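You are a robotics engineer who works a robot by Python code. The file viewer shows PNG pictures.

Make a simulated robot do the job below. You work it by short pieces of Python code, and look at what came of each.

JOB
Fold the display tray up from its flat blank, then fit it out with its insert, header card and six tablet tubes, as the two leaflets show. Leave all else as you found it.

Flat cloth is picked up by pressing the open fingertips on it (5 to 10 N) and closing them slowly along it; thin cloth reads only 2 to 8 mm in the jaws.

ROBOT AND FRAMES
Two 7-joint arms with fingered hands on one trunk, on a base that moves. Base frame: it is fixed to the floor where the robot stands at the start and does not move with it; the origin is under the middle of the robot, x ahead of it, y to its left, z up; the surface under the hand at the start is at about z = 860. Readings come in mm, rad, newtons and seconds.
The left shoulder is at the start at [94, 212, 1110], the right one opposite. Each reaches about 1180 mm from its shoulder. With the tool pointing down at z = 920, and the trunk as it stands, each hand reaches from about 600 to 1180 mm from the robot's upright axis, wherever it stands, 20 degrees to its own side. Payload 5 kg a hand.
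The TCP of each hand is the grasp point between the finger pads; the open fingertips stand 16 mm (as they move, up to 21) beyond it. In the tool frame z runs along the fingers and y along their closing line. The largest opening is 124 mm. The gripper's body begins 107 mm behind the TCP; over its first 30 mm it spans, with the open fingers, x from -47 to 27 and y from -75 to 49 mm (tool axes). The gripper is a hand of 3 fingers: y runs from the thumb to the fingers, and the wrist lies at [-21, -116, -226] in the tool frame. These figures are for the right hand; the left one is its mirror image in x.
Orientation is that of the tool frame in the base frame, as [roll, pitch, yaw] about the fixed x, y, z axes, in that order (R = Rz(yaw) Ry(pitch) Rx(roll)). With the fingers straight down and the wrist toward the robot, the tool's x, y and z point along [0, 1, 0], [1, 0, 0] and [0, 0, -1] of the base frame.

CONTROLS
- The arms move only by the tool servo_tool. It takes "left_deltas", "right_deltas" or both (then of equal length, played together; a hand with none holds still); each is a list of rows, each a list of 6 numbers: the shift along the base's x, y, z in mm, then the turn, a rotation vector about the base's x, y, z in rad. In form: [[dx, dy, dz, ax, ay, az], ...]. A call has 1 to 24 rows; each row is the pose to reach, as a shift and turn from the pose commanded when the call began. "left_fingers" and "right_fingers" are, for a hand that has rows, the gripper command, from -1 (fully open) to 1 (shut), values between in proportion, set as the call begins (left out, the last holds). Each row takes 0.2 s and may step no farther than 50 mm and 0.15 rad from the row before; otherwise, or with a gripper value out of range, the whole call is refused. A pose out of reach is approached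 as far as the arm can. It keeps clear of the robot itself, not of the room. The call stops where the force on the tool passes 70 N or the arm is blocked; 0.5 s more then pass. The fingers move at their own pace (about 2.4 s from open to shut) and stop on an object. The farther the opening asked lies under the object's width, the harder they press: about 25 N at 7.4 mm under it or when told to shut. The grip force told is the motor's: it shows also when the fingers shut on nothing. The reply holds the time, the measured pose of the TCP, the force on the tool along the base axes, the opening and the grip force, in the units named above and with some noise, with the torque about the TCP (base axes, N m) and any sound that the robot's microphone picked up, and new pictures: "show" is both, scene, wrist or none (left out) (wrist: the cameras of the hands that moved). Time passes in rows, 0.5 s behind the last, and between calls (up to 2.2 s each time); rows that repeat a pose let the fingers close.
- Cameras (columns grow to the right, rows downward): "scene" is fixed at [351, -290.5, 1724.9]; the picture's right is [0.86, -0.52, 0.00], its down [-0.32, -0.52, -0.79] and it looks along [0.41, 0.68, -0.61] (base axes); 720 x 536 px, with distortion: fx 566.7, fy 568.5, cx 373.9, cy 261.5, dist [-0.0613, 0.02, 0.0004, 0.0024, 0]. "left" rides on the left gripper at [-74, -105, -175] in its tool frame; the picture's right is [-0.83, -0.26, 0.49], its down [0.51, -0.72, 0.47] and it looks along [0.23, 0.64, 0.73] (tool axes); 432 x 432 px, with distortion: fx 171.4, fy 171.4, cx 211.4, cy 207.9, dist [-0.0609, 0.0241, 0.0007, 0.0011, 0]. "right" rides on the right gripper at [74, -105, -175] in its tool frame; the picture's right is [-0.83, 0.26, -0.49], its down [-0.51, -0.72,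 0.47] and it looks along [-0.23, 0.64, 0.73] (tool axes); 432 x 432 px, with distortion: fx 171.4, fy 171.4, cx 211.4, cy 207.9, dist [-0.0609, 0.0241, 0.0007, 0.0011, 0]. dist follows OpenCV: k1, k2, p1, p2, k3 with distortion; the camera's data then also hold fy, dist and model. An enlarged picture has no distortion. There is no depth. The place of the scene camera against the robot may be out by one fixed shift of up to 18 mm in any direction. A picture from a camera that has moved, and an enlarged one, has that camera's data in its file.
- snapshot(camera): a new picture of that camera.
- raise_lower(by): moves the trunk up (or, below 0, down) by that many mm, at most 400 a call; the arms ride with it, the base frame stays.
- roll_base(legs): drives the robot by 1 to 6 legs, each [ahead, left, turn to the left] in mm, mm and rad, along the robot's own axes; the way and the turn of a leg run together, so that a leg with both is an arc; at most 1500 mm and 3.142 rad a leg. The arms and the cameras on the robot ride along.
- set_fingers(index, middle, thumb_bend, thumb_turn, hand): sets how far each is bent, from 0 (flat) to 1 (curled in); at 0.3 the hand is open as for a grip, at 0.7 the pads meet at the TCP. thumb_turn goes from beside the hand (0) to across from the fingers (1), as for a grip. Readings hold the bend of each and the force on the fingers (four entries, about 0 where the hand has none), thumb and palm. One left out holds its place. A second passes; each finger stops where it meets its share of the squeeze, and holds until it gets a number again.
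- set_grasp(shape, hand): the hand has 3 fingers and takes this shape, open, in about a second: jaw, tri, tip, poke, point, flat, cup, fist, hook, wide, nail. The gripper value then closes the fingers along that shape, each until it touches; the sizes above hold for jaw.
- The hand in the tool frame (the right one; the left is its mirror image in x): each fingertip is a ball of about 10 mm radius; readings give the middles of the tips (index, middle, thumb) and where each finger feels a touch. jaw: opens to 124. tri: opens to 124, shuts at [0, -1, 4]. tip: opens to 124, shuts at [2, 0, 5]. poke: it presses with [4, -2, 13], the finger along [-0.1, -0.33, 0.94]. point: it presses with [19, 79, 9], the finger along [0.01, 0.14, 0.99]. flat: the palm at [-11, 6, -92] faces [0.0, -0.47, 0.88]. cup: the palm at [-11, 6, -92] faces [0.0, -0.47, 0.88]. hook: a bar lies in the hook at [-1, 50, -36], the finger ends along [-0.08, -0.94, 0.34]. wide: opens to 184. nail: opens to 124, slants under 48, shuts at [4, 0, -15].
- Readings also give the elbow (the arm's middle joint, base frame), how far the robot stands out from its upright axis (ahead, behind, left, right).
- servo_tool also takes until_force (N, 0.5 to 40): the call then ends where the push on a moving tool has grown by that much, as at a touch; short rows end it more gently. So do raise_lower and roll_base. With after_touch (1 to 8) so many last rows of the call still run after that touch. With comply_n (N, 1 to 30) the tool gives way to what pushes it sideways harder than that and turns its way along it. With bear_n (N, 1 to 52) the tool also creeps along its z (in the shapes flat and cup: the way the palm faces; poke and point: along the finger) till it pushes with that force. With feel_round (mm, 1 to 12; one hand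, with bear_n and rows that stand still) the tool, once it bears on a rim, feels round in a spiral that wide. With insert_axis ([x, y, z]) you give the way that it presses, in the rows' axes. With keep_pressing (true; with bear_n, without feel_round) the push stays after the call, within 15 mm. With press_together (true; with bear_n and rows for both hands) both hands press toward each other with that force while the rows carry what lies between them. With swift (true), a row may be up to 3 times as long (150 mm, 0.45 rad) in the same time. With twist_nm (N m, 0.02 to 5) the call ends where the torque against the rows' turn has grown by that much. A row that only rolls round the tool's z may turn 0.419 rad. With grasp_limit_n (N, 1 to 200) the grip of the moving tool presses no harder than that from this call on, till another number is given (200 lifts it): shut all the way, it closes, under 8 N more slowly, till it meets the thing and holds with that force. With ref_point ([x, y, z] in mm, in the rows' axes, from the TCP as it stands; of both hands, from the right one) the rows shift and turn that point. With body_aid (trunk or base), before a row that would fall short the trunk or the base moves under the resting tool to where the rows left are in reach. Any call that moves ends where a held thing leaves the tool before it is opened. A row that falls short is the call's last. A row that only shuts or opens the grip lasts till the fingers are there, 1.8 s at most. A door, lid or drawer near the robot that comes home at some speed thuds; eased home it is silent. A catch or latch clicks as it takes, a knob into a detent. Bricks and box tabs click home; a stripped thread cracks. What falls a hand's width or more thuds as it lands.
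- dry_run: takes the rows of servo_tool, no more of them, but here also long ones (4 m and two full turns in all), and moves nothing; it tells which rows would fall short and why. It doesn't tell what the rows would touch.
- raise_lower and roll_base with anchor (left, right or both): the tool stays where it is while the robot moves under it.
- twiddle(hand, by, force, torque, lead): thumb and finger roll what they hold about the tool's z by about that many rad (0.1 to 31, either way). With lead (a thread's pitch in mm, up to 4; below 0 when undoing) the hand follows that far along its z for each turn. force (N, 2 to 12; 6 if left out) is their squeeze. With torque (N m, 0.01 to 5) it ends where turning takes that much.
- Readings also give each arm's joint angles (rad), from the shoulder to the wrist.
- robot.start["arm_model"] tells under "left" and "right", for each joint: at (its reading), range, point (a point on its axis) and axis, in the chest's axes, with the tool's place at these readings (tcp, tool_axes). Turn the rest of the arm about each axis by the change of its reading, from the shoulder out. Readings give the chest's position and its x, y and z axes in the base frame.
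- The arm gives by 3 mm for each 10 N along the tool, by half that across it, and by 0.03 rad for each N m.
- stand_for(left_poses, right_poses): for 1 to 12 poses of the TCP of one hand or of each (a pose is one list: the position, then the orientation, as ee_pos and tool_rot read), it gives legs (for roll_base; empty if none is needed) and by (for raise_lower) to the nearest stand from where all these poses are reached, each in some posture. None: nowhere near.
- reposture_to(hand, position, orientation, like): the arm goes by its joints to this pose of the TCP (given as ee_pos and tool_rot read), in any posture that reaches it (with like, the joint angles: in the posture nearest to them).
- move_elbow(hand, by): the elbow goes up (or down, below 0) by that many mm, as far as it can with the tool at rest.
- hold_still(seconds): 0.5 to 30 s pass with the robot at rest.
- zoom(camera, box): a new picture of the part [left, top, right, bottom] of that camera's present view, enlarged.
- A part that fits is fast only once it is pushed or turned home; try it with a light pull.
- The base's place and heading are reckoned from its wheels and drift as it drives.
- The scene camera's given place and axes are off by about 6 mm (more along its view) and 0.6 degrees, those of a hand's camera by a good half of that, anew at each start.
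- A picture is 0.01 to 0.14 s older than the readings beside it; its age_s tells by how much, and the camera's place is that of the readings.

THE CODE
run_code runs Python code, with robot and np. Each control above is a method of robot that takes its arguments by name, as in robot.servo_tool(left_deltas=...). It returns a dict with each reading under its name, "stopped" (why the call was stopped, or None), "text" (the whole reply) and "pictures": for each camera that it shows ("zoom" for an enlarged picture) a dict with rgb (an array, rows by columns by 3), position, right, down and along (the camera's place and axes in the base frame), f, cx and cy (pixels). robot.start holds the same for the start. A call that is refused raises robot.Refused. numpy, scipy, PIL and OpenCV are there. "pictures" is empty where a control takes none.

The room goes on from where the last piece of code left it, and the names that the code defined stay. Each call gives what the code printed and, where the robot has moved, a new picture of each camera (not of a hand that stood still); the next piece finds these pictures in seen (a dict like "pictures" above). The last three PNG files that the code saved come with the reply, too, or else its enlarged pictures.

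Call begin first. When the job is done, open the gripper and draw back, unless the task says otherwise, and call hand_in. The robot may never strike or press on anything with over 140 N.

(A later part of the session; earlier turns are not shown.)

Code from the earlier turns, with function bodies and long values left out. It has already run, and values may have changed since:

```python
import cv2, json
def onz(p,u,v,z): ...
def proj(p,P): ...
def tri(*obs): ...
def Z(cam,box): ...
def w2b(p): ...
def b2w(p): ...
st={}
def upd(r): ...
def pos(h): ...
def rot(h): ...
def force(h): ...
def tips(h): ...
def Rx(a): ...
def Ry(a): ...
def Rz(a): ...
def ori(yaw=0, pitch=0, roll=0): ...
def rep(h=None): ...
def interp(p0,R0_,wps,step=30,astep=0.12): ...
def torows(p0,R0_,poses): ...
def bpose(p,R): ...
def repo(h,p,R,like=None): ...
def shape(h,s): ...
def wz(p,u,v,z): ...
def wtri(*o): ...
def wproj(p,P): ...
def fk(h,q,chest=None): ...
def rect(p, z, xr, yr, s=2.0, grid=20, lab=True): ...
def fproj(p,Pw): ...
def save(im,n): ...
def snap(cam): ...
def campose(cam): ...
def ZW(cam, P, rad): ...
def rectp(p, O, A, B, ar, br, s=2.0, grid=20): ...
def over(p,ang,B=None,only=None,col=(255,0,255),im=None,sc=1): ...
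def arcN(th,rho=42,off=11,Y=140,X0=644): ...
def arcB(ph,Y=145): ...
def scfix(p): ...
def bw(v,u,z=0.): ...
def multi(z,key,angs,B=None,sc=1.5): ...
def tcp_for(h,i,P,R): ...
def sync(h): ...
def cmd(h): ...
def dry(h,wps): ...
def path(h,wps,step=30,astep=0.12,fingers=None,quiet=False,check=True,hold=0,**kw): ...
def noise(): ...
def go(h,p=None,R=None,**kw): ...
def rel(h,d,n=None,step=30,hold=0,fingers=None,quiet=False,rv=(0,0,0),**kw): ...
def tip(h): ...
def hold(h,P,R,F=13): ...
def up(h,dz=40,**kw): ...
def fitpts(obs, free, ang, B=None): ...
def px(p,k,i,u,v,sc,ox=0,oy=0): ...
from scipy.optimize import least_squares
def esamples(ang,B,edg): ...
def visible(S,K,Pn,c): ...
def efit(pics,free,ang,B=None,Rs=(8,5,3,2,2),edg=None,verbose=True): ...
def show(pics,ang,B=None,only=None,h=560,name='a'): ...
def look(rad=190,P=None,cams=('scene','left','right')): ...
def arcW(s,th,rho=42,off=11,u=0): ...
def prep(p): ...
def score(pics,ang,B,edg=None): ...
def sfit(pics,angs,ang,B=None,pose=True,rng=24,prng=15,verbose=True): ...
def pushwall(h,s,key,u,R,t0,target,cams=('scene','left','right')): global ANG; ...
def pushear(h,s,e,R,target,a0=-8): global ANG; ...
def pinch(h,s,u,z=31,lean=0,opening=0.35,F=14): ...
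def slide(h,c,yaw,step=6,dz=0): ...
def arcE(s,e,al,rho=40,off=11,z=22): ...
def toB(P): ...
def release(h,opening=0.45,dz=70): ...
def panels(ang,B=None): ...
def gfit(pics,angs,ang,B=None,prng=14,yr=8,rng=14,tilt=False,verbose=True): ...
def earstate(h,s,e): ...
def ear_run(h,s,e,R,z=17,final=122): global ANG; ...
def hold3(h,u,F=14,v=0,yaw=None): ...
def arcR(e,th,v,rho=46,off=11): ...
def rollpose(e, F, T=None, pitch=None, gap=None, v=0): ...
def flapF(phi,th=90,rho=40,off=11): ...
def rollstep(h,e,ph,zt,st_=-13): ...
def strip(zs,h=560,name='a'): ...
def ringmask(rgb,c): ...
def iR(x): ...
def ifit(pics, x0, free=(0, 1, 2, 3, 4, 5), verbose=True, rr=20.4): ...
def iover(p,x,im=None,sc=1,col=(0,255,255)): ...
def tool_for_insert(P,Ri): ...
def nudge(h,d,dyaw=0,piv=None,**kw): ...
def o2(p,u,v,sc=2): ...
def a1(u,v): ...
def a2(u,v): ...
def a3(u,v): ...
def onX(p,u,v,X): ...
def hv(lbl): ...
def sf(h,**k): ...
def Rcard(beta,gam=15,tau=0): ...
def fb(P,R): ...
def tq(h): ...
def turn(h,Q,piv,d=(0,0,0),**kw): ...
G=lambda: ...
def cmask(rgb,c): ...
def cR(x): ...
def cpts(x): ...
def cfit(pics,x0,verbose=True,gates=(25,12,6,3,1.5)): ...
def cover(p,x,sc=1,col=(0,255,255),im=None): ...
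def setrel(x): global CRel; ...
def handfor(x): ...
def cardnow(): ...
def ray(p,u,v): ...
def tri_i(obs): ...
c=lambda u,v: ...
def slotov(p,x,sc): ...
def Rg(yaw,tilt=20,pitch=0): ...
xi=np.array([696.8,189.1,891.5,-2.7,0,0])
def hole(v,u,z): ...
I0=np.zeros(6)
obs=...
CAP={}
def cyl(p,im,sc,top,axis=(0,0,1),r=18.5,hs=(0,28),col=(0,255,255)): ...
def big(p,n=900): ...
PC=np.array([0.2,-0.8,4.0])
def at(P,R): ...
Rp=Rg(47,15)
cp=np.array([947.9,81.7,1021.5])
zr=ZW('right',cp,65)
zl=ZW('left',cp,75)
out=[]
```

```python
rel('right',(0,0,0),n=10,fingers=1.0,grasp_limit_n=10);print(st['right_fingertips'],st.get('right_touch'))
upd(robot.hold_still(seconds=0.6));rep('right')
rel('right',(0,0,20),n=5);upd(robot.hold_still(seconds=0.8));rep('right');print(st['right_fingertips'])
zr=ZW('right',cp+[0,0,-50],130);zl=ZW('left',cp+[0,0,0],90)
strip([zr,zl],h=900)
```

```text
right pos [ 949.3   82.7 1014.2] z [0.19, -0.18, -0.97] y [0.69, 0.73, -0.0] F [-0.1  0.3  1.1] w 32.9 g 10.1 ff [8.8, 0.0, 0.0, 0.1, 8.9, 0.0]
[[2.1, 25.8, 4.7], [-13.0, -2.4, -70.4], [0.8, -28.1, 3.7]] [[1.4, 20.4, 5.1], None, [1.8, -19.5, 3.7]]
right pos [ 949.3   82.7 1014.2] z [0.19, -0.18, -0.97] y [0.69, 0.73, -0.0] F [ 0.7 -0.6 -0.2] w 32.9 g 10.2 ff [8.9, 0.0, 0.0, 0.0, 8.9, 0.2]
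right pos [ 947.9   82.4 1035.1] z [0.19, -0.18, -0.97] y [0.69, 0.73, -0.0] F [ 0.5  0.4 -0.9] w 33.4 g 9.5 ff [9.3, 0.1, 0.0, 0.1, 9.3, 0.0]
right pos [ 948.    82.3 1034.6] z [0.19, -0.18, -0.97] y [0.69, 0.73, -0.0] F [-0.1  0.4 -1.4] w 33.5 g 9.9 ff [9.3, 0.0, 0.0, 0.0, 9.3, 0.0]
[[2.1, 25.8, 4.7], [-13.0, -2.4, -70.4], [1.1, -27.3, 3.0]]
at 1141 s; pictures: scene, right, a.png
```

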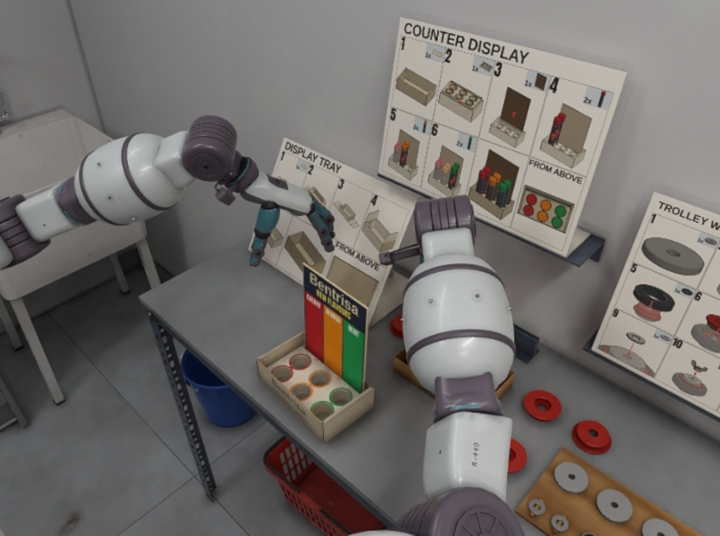

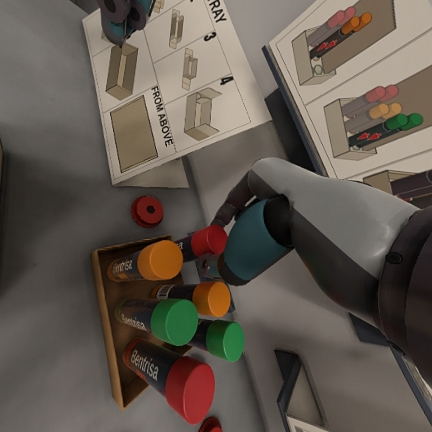

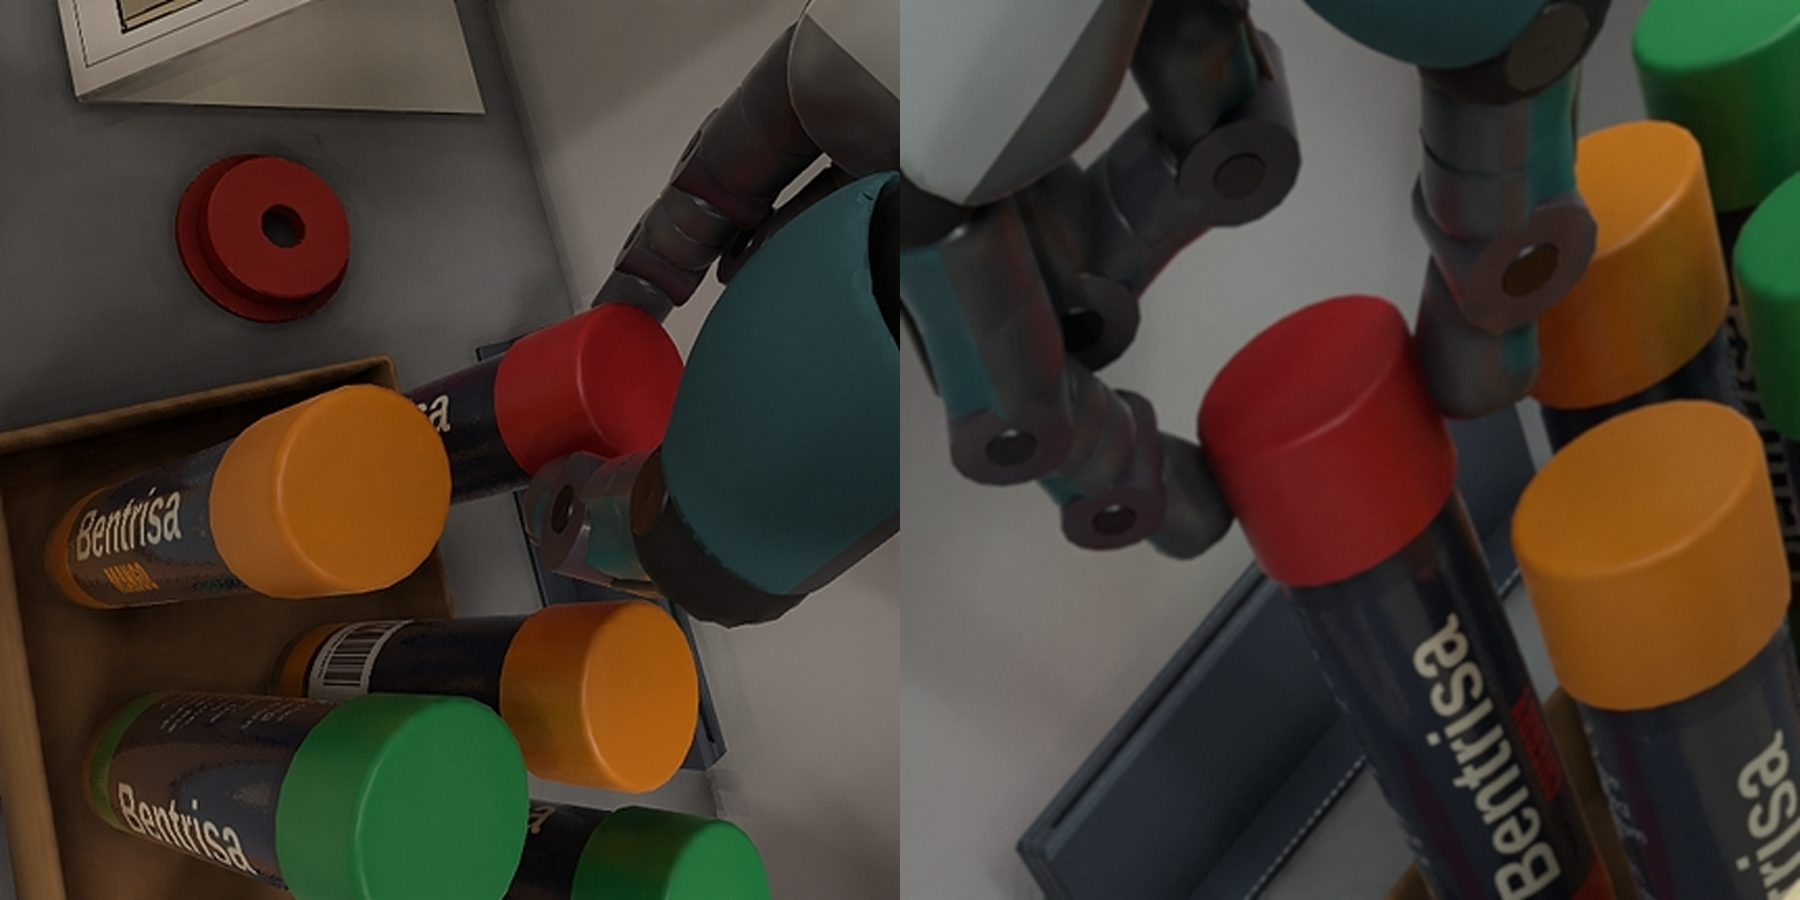

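```python
LV=((660,415,965),ori(-15))
path('left',[((720,400,1080),ori(-20)),LV],step=30,quiet=True)
def setT(top,R0=None):
    # tube frame: origin at cap top, axes W at pick time
    global TR
    p0,Q0=cmd('right');R0=np.eye(3) if R0 is None else R0;TR=(R0.T@(p0-np.array(top,float)),R0.T@Q0)
def hT(top,yaw,Q=None):
    # hand pose that puts the cap top at 'top', tube upright, closing axis at 'yaw'
    y=TR[1][:,1];R=Rz(yaw-np.degrees(np.arctan2(y[1],y[0])))
    if Q is not None: R=Q@R
    return (np.array(top,float)+R@TR[0],R@TR[1])
p0,Q0=cmd('right');setT(p0+Q0@np.array([1.6,0,4.3])+[0,0,11])
H=hole(22.55,60,0)
wp=[hT((944,88,1085),47),hT((936,90,1205),47),hT((820,20,1205),58),hT((700,30,1195),72),hT((665,160,1150),84),hT((H[0]-12,H[1]-3,1120),87),hT((H[0],H[1],1090),87),hT((H[0],H[1],1066),87)]
path('right',wp,step=16,astep=0.06);print(st['stopped'],st['right_elbow'],H)
upd(robot.hold_still(seconds=0.8))
zr=ZW('right',(H[0]-5,H[1]-20,895),75);zl=ZW('left',(H[0]-5,H[1]-20,895),85)
strip([zr,zl],h=900)
```

```text
right pos [ 723.3  247.9 1060.1] z [0.25, -0.01, -0.97] y [0.05, 1.0, 0.0] F [-0.7 -0.5 -1.2] w 33.7 g 9.9 ff [9.0, 0.1, 0.0, 0.0, 9.2, 0.1]
None [561.4, -78.2, 1104.1] [722.2 248.    0. ]
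at 1155 s; pictures: scene, right, left, a.png
```

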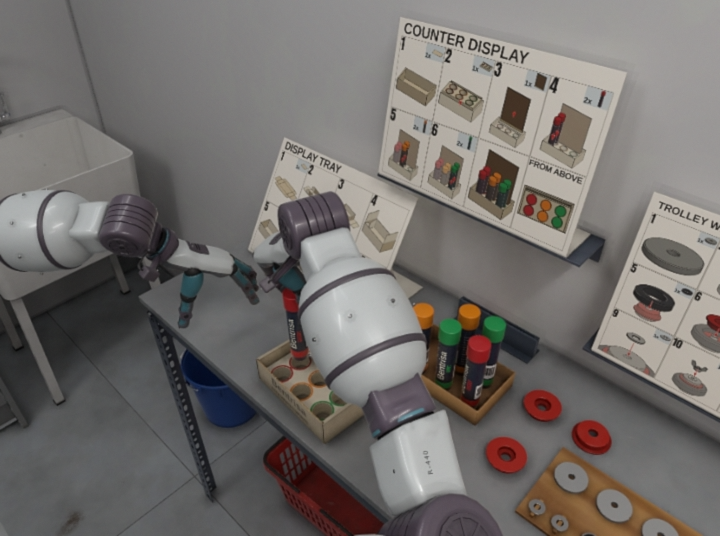

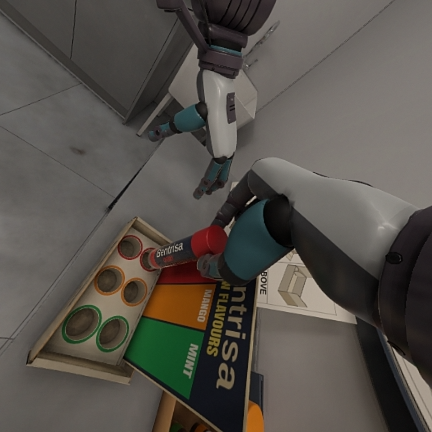

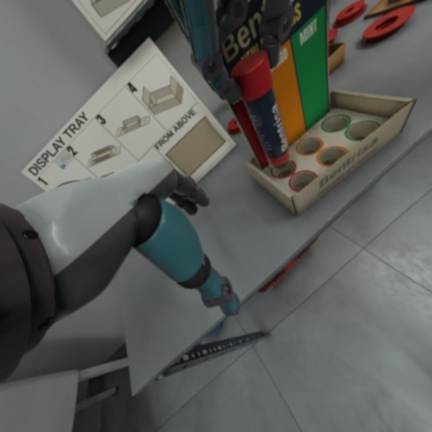

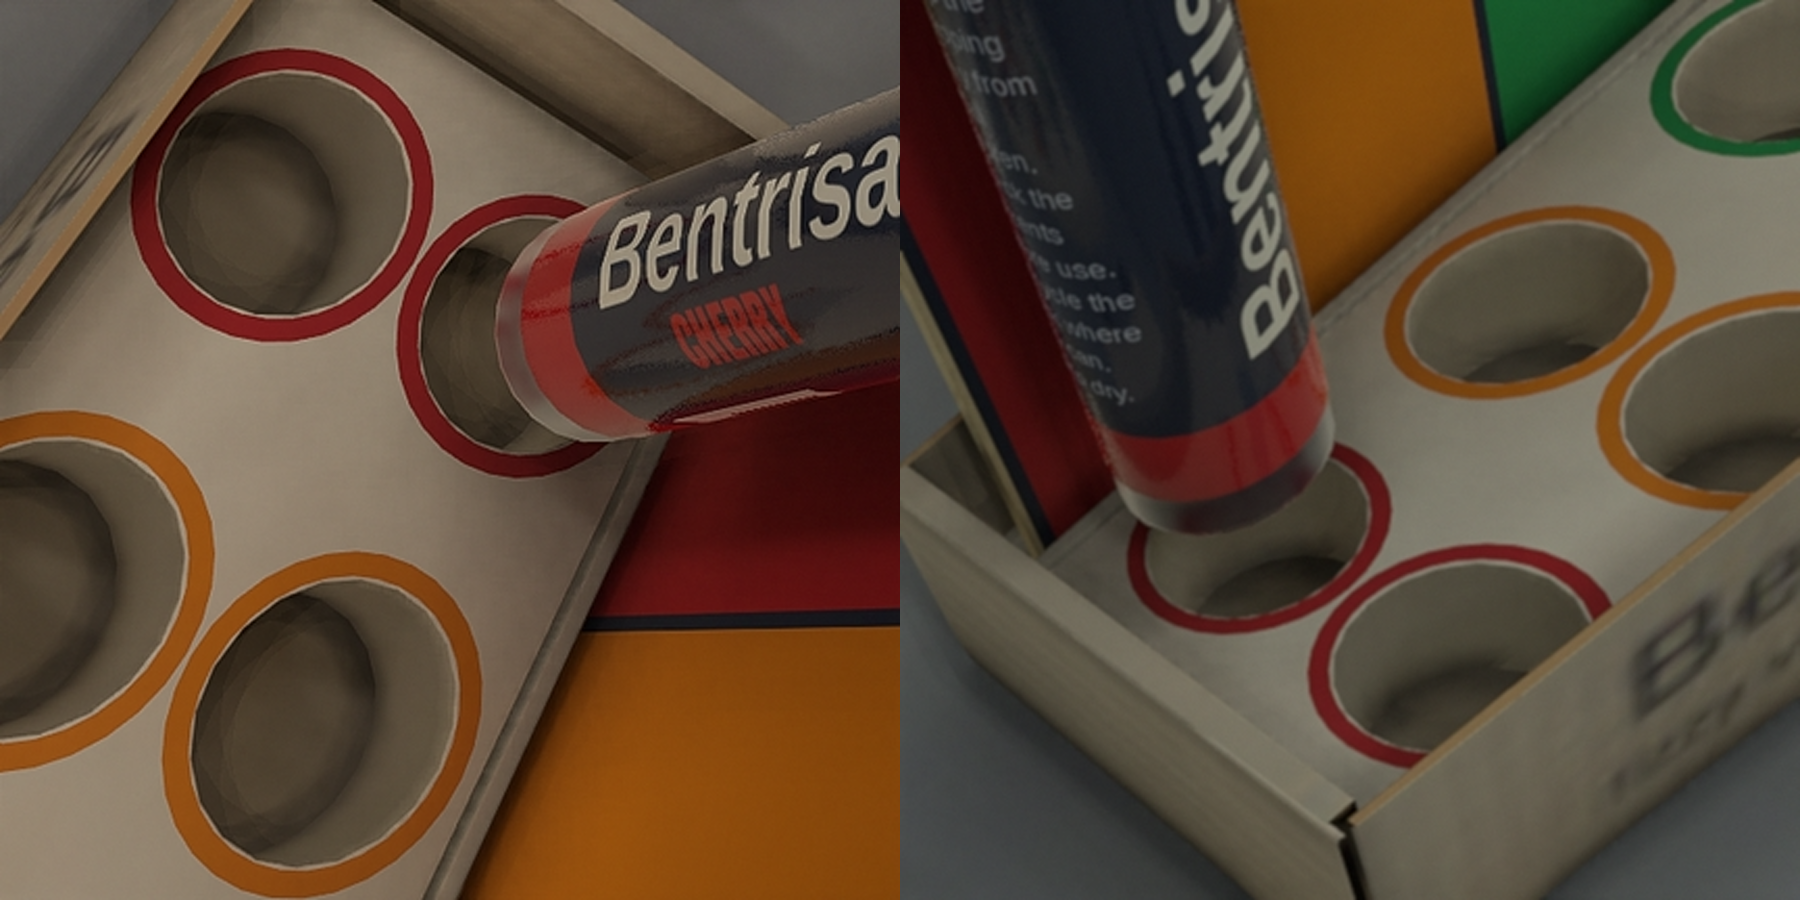

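```python
def footfit(obs,x0,r=None,sides=(),L=159):
    # obs: (pic,insert pose in that camera,[pixels on the foot's rim]); sides: the same with pixels on the body's outline
    def rays(ob):
        out=[]
        for p,xi_,pts in ob:
            R=iR(xi_)
            for u,v in pts:
                o,d=ray(p,*c(u,v));out.append((R.T@(o-xi_[:3]),R.T@d))
        return out
    A=rays(obs);S=rays(sides)
    def f(z):
        b=z[:3];rr=z[5] if r is None else r;ax=np.array([z[3],z[4],1]);ax/=np.linalg.norm(ax);e=[]
        for o,d in A:
            q=o+d*((b-o)@ax)/(d@ax);e.append(np.linalg.norm(q-b)-rr)
        for o,d in S:
            n=np.cross(d,ax);n/=np.linalg.norm(n);e.append(abs((o-b)@n)-rr)
        return np.r_[e,z[3]*3,z[4]*3,(z[5]-17.5)*0.01]
    s=least_squares(f,np.r_[x0,0,0,17.5]);print('foot v,u,z',np.round(s.x[:3],1),'lean deg (v,u)',np.round(np.degrees(s.x[3:5]),1),'r %.1f rms %.2f'%(s.x[5],np.sqrt(np.mean(s.fun**2))));return s.x
def ifit2(p):
    return ifit([p],xi,free=(0,1,3))
xr=ifit2(zr);xl=ifit2(zl)
fx=footfit([(zr,xr,[(517,258),(500,293),(496,325),(502,362),(520,398),(548,426),(585,440)]),(zl,xl,[(222,497),(240,520),(285,533),(340,526),(390,498),(422,465)])],[22,60,15],
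  sides=[(zr,xr,[(640,191),(780,133),(890,88),(700,424),(890,381)]),(zl,xl,[(190,420),(118,230),(30,10),(410,310),(370,160),(332,5)])])
out=[]
for p,x in ((zr,xr),(zl,xl)):
    im=iover(p,x,sc=900/432);ax=iR(x)@np.array([fx[3],fx[4],1]);cyl(p,im,900/432,x[:3]+iR(x)@fx[:3],axis=ax,r=fx[5],hs=(0,-40,-80),col=(255,0,255));out.append({'rgb':im})
strip(out,h=900)
```

```text
insert [695.7 191.2 891.5  -2.6   0.    0. ] n 889 rms 0.96
insert [696.7 188.6 891.5  -2.6   0.    0. ] n 1426 rms 0.87
foot v,u,z [25.  60.  19.9] lean deg (v,u) [0.1 0.9] r 17.5 rms 0.24
at 1155 s; pictures: a.png
```

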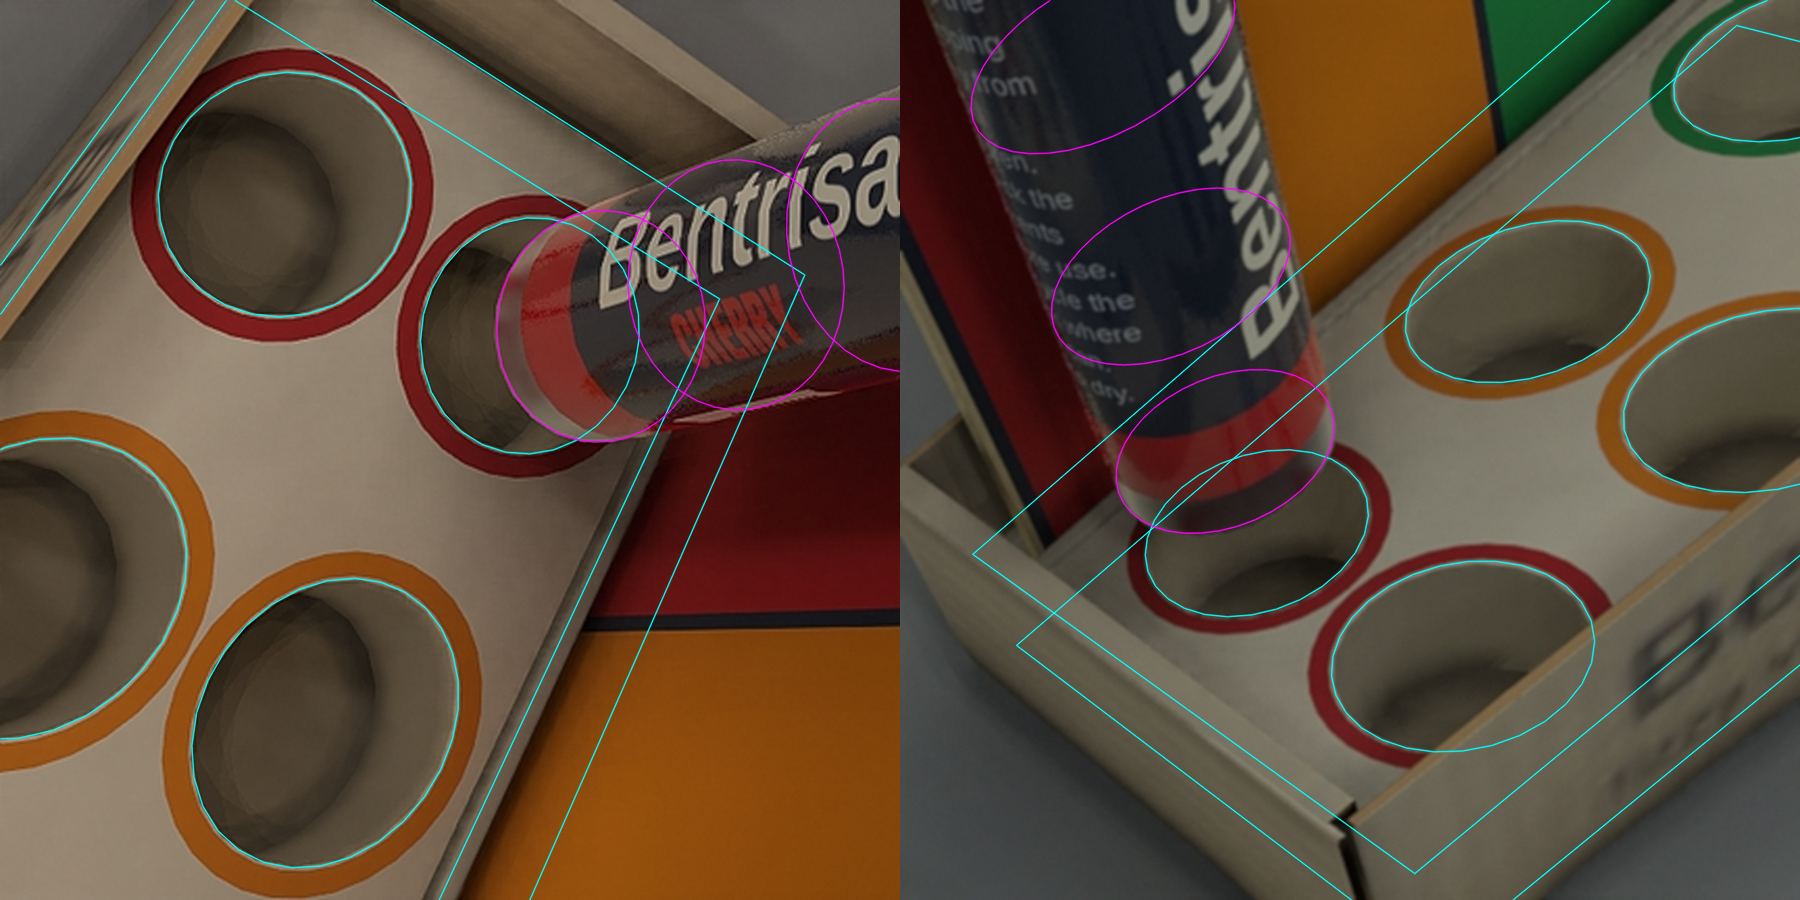

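```python
def lower(dv,du,dz,uf=2.0):
    d=iR(xi)@np.array([dv,du,0.]);p,R=cmd('right')
    path('right',[(p+d,R)],step=2,hold=1,quiet=True)
    z0=pos('right')[2]
    path('right',[(p+d+[0,0,-dz],R)],step=2.5,until_force=uf,quiet=True)
    s=st['stopped'];upd(robot.hold_still(seconds=0.6));print('went down %.1f'%(z0-pos('right')[2]),'stopped' if s else 'free');rep('right')
lower(-2.4,0,55)
zr=ZW('right',(H[0]-5,H[1]-20,940),110);zl=ZW('left',(H[0]-5,H[1]-20,960),130)
strip([zr,zl],h=900)
```

```text
went down 48.5 stopped
right pos [ 721.3  248.6 1011.9] z [0.25, -0.01, -0.97] y [0.05, 1.0, 0.0] F [ 0.1 -0.7 -1.4] w 33.9 g 9.9 ff [9.3, 0.0, 0.0, 0.1, 9.5, 0.0]
at 1161 s; pictures: scene, right, a.png
```

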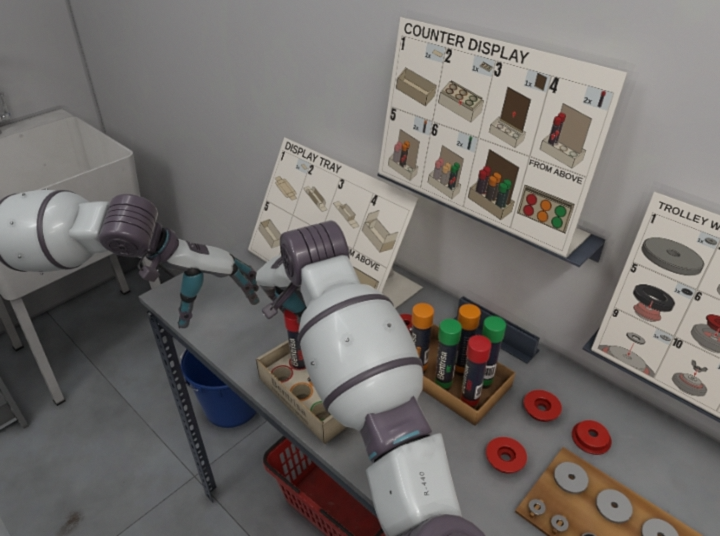

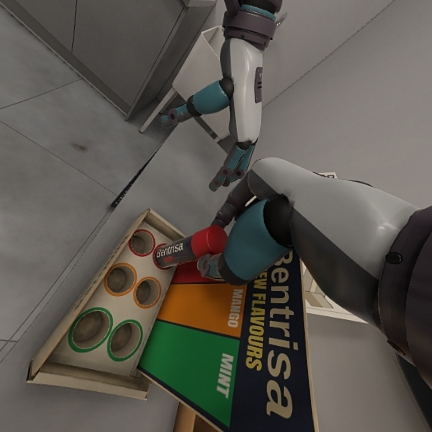

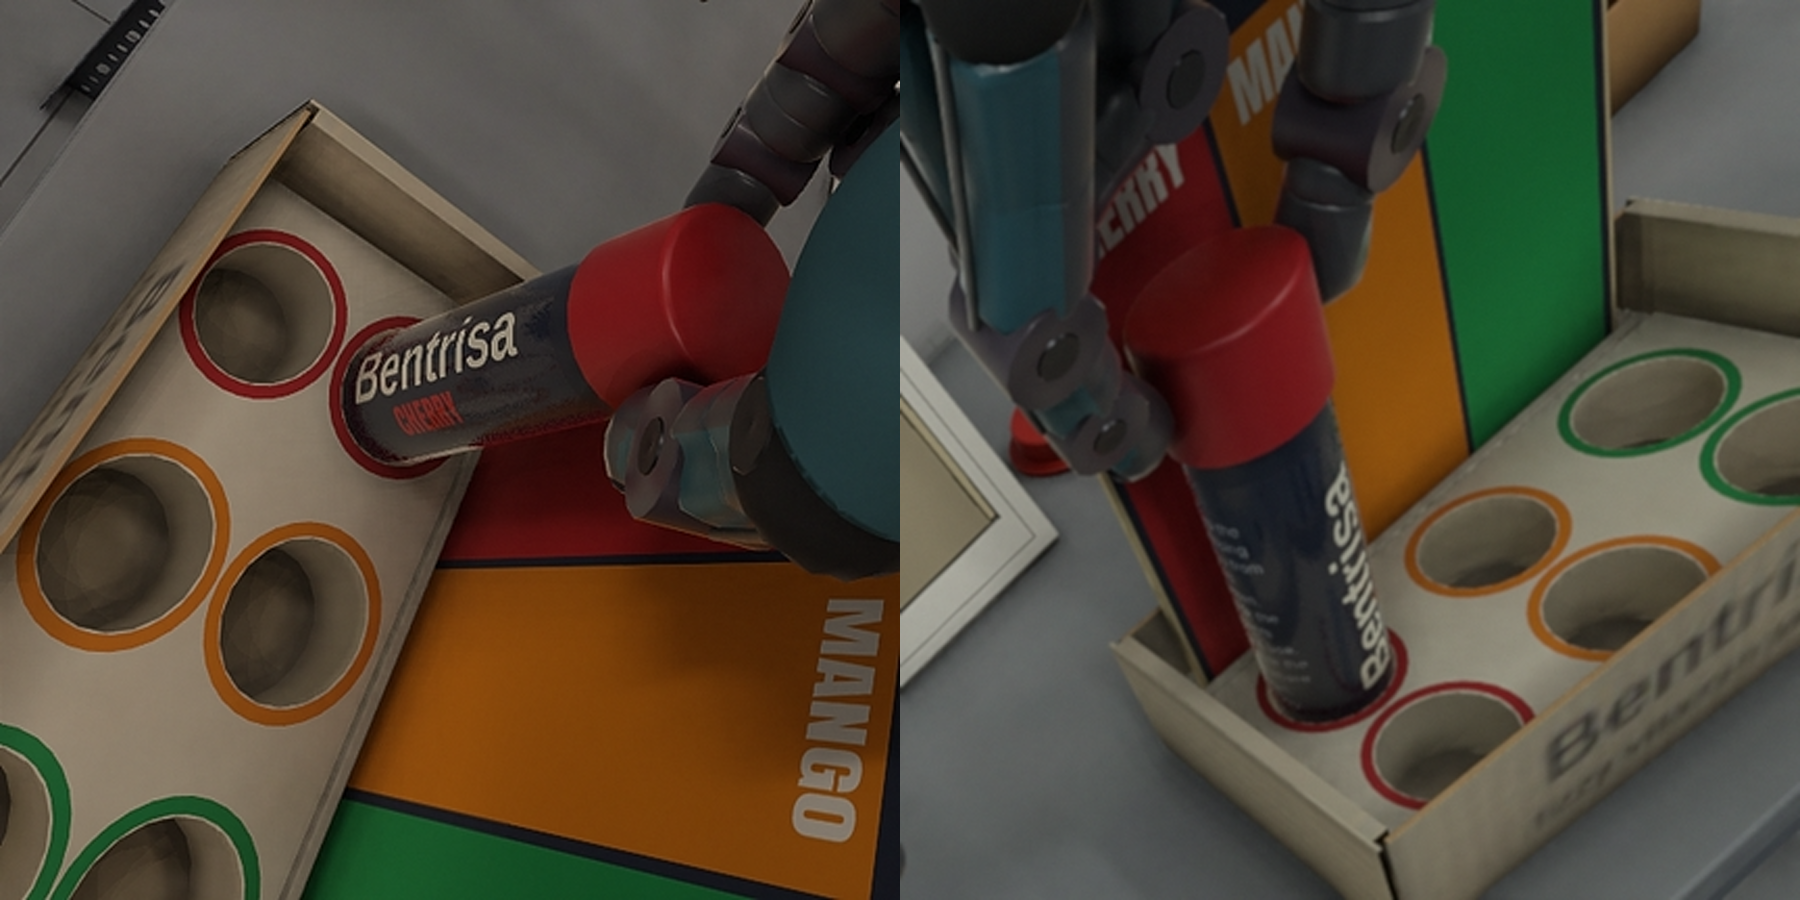

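```python
def letgo(g=0.24):
    rel('right',(0,0,0),n=5,fingers=g,quiet=True);upd(robot.hold_still(seconds=0.5));print(st['right_fingertips'],st['right_finger forces'])
    rel('right',(0,0,30),n=5,quiet=True);rel('right',(-10,0,40),n=3,quiet=True)
letgo()
def tosource(cp,yaw):
    p,R=cmd('right')
    path('right',[(np.r_[p[0]-10,p[1],1150],R),at((700,60,1160),Rg(70,15)),at((cp[0]-40,cp[1],1120),Rg(yaw,15)),at(np.array(cp)+[0,0,35],Rg(yaw,15))],step=25,astep=0.09,fingers=0.19)
    upd(robot.hold_still(seconds=0.5))
CAP['Rn']=np.array([890.5,-42,1021.])
tosource(CAP['Rn'],45)
zr=ZW('right',(915,0,1015),95)
im=big(zr,1000)
for k in ('Rn','Gn','Gf','Of','On'): cyl(zr,im,1000/432,np.r_[CAP[k][:2],1021],r=19.4,hs=(1,27))
save(im,'a')
```

```text
[[-0.1, 34.6, 5.1], [-13.9, -3.9, -57.2], [0.3, -34.1, 4.1]] [0.1, 0.1, 0.0, 0.1, 0.0, 0.0]
right pos [ 892.7  -41.5 1058.1] z [0.18, -0.19, -0.97] y [0.7, 0.71, -0.0] F [-0.1 -0.1 -0.2] w 47.9 g 0.0 ff [0.0, 0.0, 0.0, 0.0, 0.0, 0.1]
at 1172 s; pictures: scene, right, a.png
```

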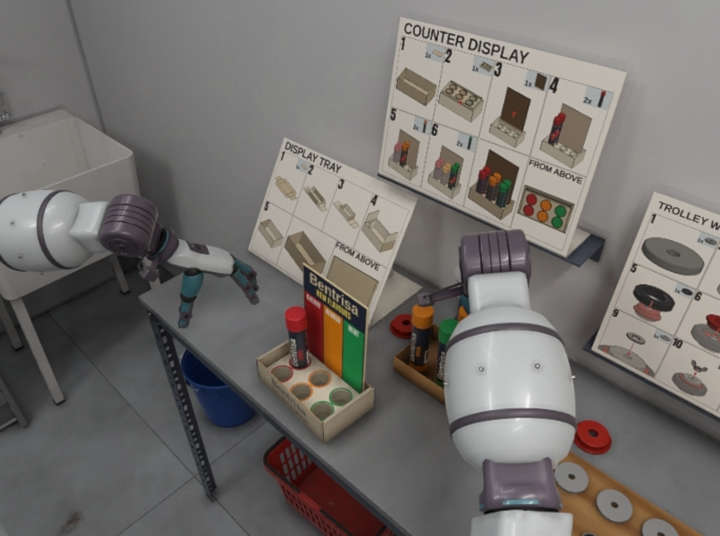

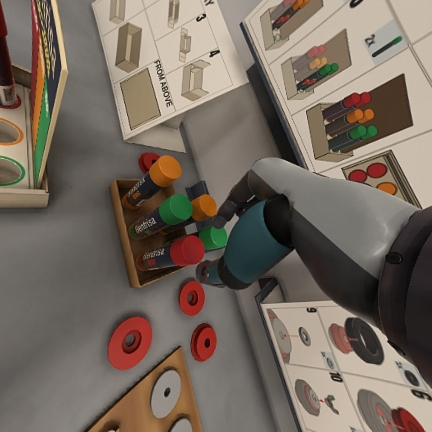

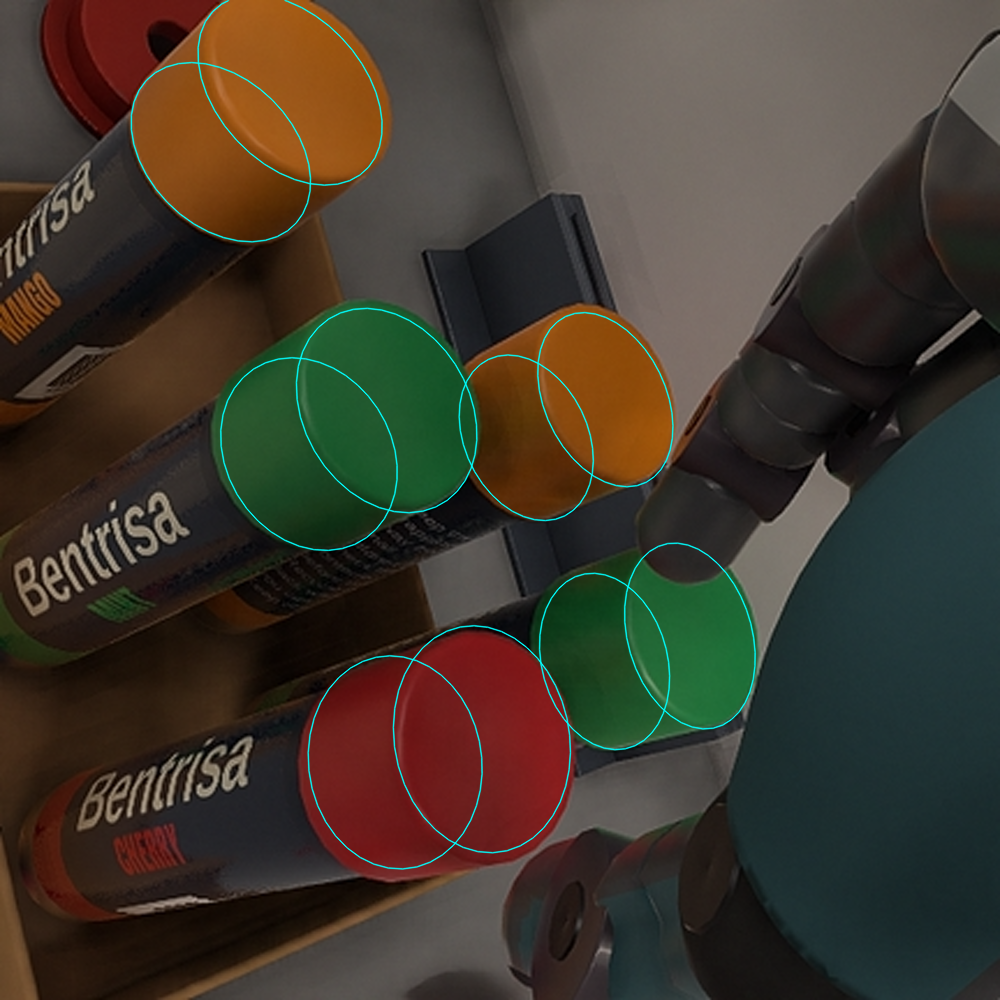

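```python
def pick(cp,yaw):
    Rp=Rg(yaw,15);cp=np.array(cp,float)
    path('right',[at(cp+[0,0,22],Rp)],step=8,quiet=True,hold=1)
    path('right',[at(cp+[0,0,-11],Rp)],step=4,until_force=1.5,quiet=True)
    if st['stopped']: print('touched on the way down');rep('right');return False
    rel('right',(0,0,0),n=10,fingers=1.0,grasp_limit_n=10,quiet=True);print(st['right_fingertips'],st.get('right_touch'))
    upd(robot.hold_still(seconds=0.6));rep('right')
    if not 28<st['right_gripper_width']<39: print('odd width');return False
    rel('right',(0,0,20),n=5,quiet=True);upd(robot.hold_still(seconds=0.8));rep('right')
    p0,Q0=cmd('right');setT(p0+Q0@np.array([1.6,0,4.3])+[0,0,11]);return True
CAP['Rn']=np.array([890.3,-43.6,1021.])
ok=pick(CAP['Rn'],45)
zr=ZW('right',CAP['Rn']+[0,0,-40],120);save(big(zr,800),'a')
```

```text
[[1.6, 26.1, 5.2], [-12.7, -3.8, -70.3], [0.3, -28.9, 3.3]] [[2.3, 18.6, 5.0], None, [2.1, -19.6, 3.9]]
right pos [ 891.3  -43.1 1012.1] z [0.18, -0.19, -0.97] y [0.7, 0.71, -0.0] F [ 0.9 -0.3  0.3] w 33.0 g 10.0 ff [9.0, 0.0, 0.1, 0.0, 8.5, 0.0]
right pos [ 891.7  -42.7 1033.5] z [0.18, -0.19, -0.97] y [0.7, 0.71, -0.0] F [-0.2  0.3 -0.8] w 32.9 g 9.6 ff [8.7, 0.0, 0.0, 0.1, 8.4, 0.1]
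at 1180 s; pictures: scene, right, a.png
```

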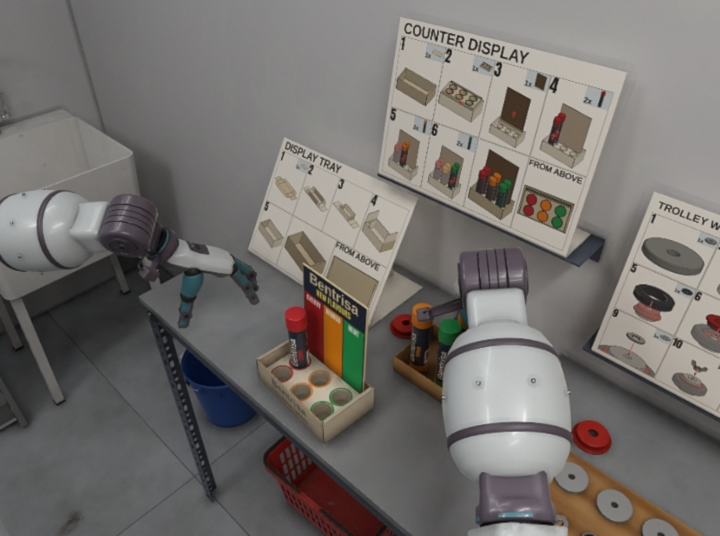

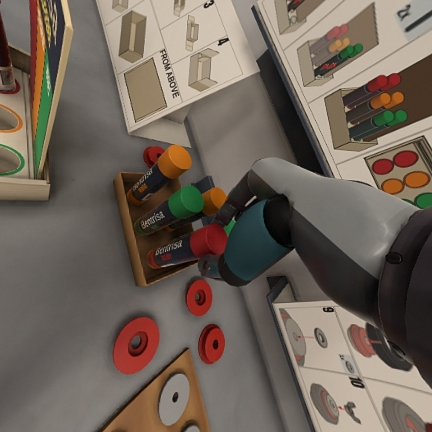

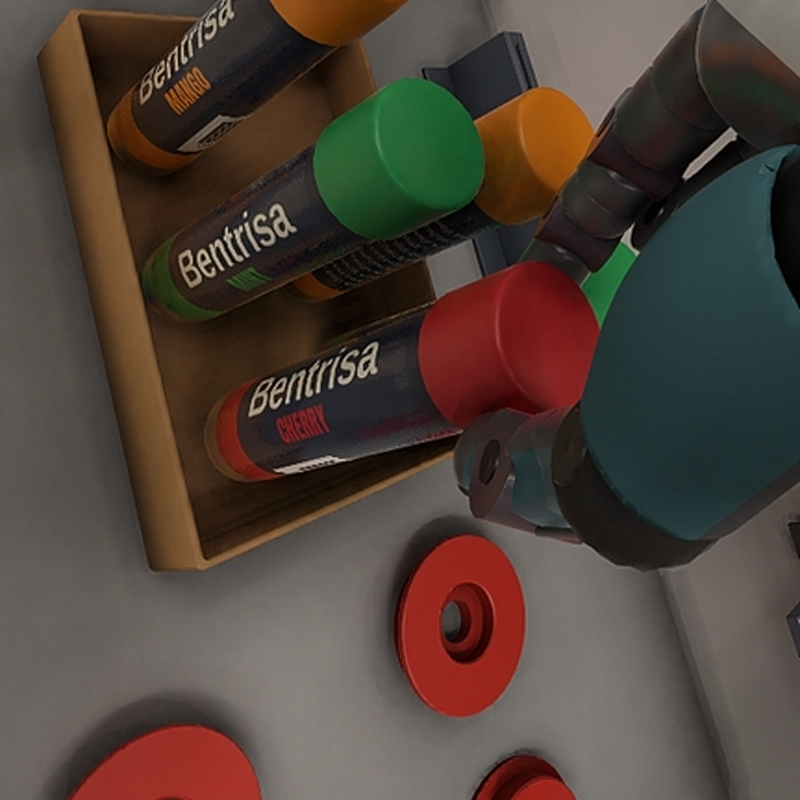

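```python
def carry(v,u,yaw0,yaw1,off=(-6,0)):
    global H,zr,zl
    p0,Q0=cmd('right');t=p0+Q0@np.array([1.6,0,4.3])+[0,0,11];H=hole(v,u,0);o=np.array([off[0],off[1],0.])
    wp=[hT((t[0],t[1],1085),yaw0),hT((min(t[0],936),t[1],1205),yaw0),hT((820,min(t[1],20),1205),yaw0*.7+yaw1*.3),hT((700,20,1205),yaw0*.35+yaw1*.65),hT((min(H[0]-10,690),H[1]-20,1205),yaw1),hT(H+o+[0,0,1195],yaw1),hT(H+o+[0,0,1110],yaw1),hT(H+[-1.5,0,1085],yaw1),hT(H+[-1.5,0,1064],yaw1)]
    path('right',wp,step=16,astep=0.06);print(st['stopped'],st['right_elbow'],H)
    upd(robot.hold_still(seconds=0.8));view()
def view():
    global zr,zl
    zr=ZW('right',(H[0]-3,H[1]-20,895),75);zl=ZW('left',(H[0]-3,H[1]-20,895),85);strip([zr,zl],h=900)
carry(-22.55,60,45,87)
```

```text
right pos [ 676.5  249.2 1056.9] z [0.26, -0.01, -0.96] y [0.05, 1.0, -0.0] F [ 0.1  1.6 -1.2] w 33.2 g 9.7 ff [9.6, 0.0, 0.1, 0.0, 9.2, 0.0]
None [554.8, -93.8, 1096.7] [677.1 250.1   0. ]
at 1192 s; pictures: scene, right, a.png
```

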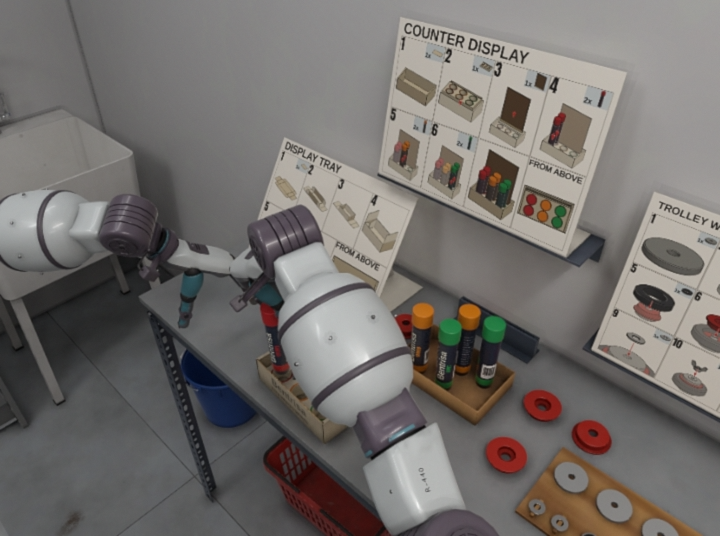

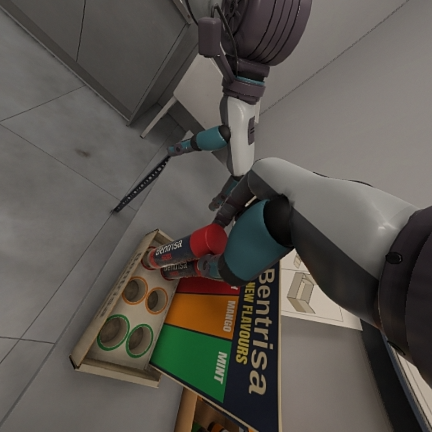

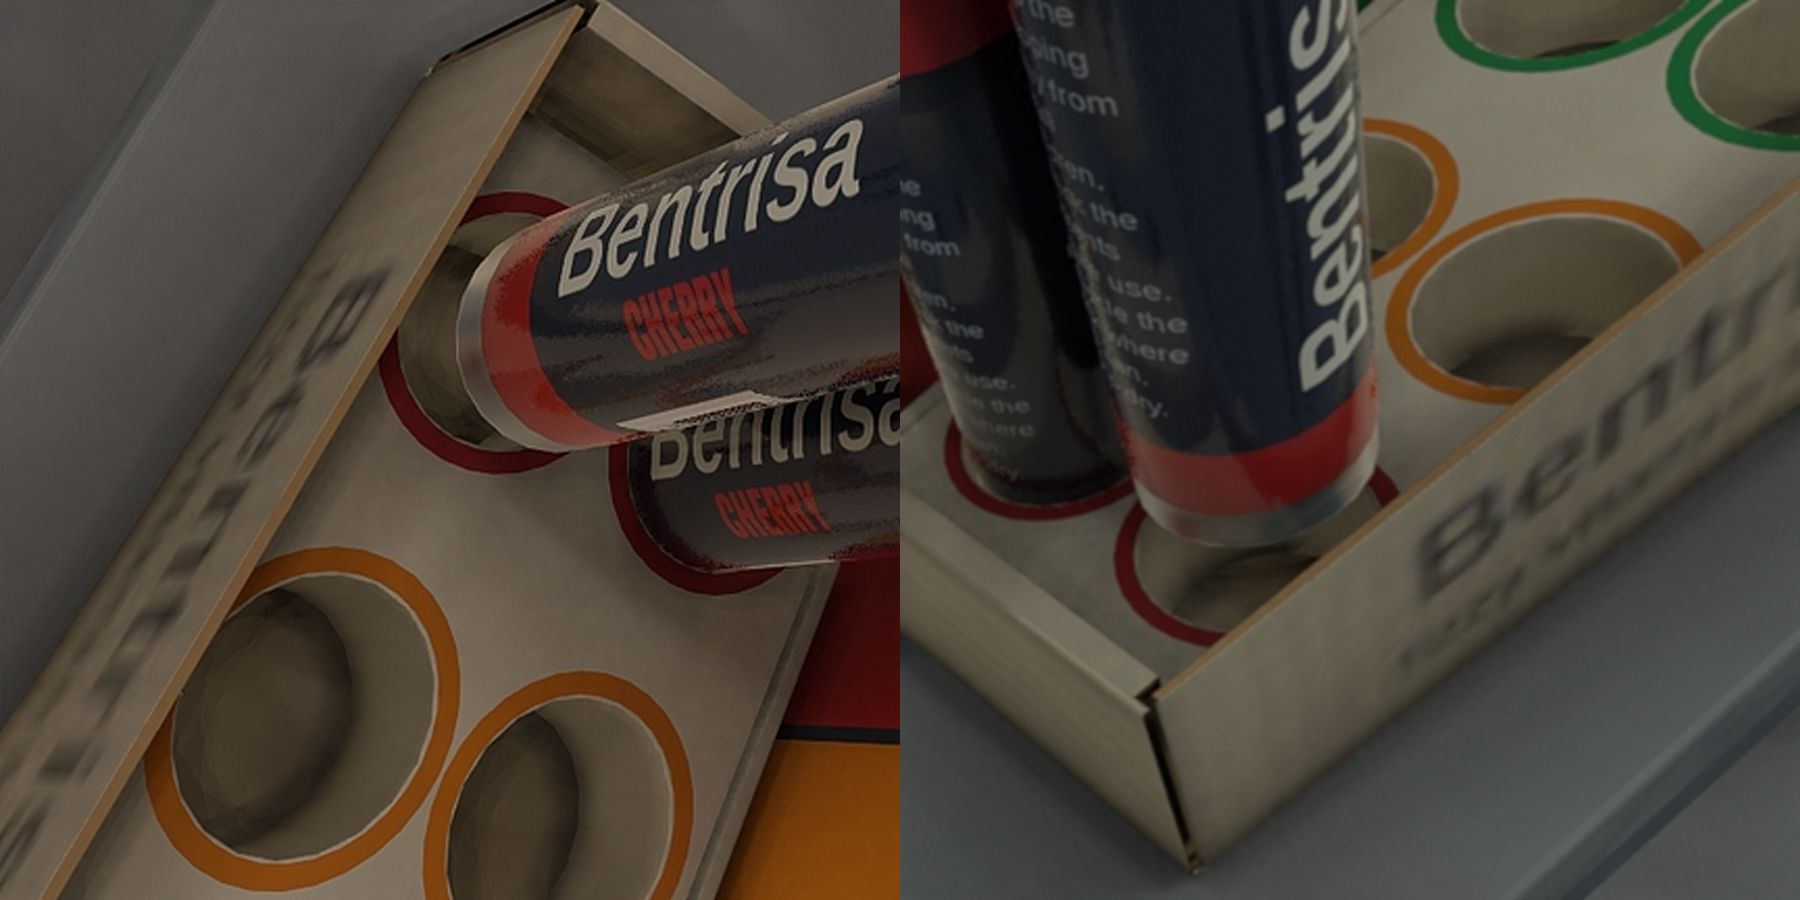

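```python
def meas(fr,fl,sr,sl,x0):
    global xr,xl,fx
    xr=ifit([zr],[695.7,191,891.5,-2.6,0,0],free=(0,1));xl=ifit([zl],[696.7,188.6,891.5,-2.6,0,0],free=(0,1))
    fx=footfit([(zr,xr,fr),(zl,xl,fl)],x0,sides=[(zr,xr,sr),(zl,xl,sl)],r=17.5)
    out=[]
    for p,x in ((zr,xr),(zl,xl)):
        im=iover(p,x,sc=900/432);ax=iR(x)@np.array([fx[3],fx[4],1]);cyl(p,im,900/432,x[:3]+iR(x)@fx[:3],axis=ax,r=17.5,hs=(0,-40,-80),col=(255,0,255));out.append({'rgb':im})
    strip(out,h=900)
meas([(488,256),(465,290),(456,330),(462,375),(482,415),(515,443),(555,453)],[(240,503),(270,533),(320,547),(375,541),(430,516),(465,487)],
     [(600,196),(750,134),(890,77),(600,446),(790,405)],[(215,410),(160,190),(112,10),(477,350),(468,180),(459,20)],[-22,60,18])
```

```text
insert [695.1 191.3 891.5  -2.6   0.    0. ] n 1364 rms 1.06
insert [696.6 188.8 891.5  -2.6   0.    0. ] n 5177 rms 0.87
foot v,u,z [-21.2  57.1  18.6] lean deg (v,u) [-1.3  1. ] r 17.5 rms 0.27
at 1192 s; pictures: a.png
```

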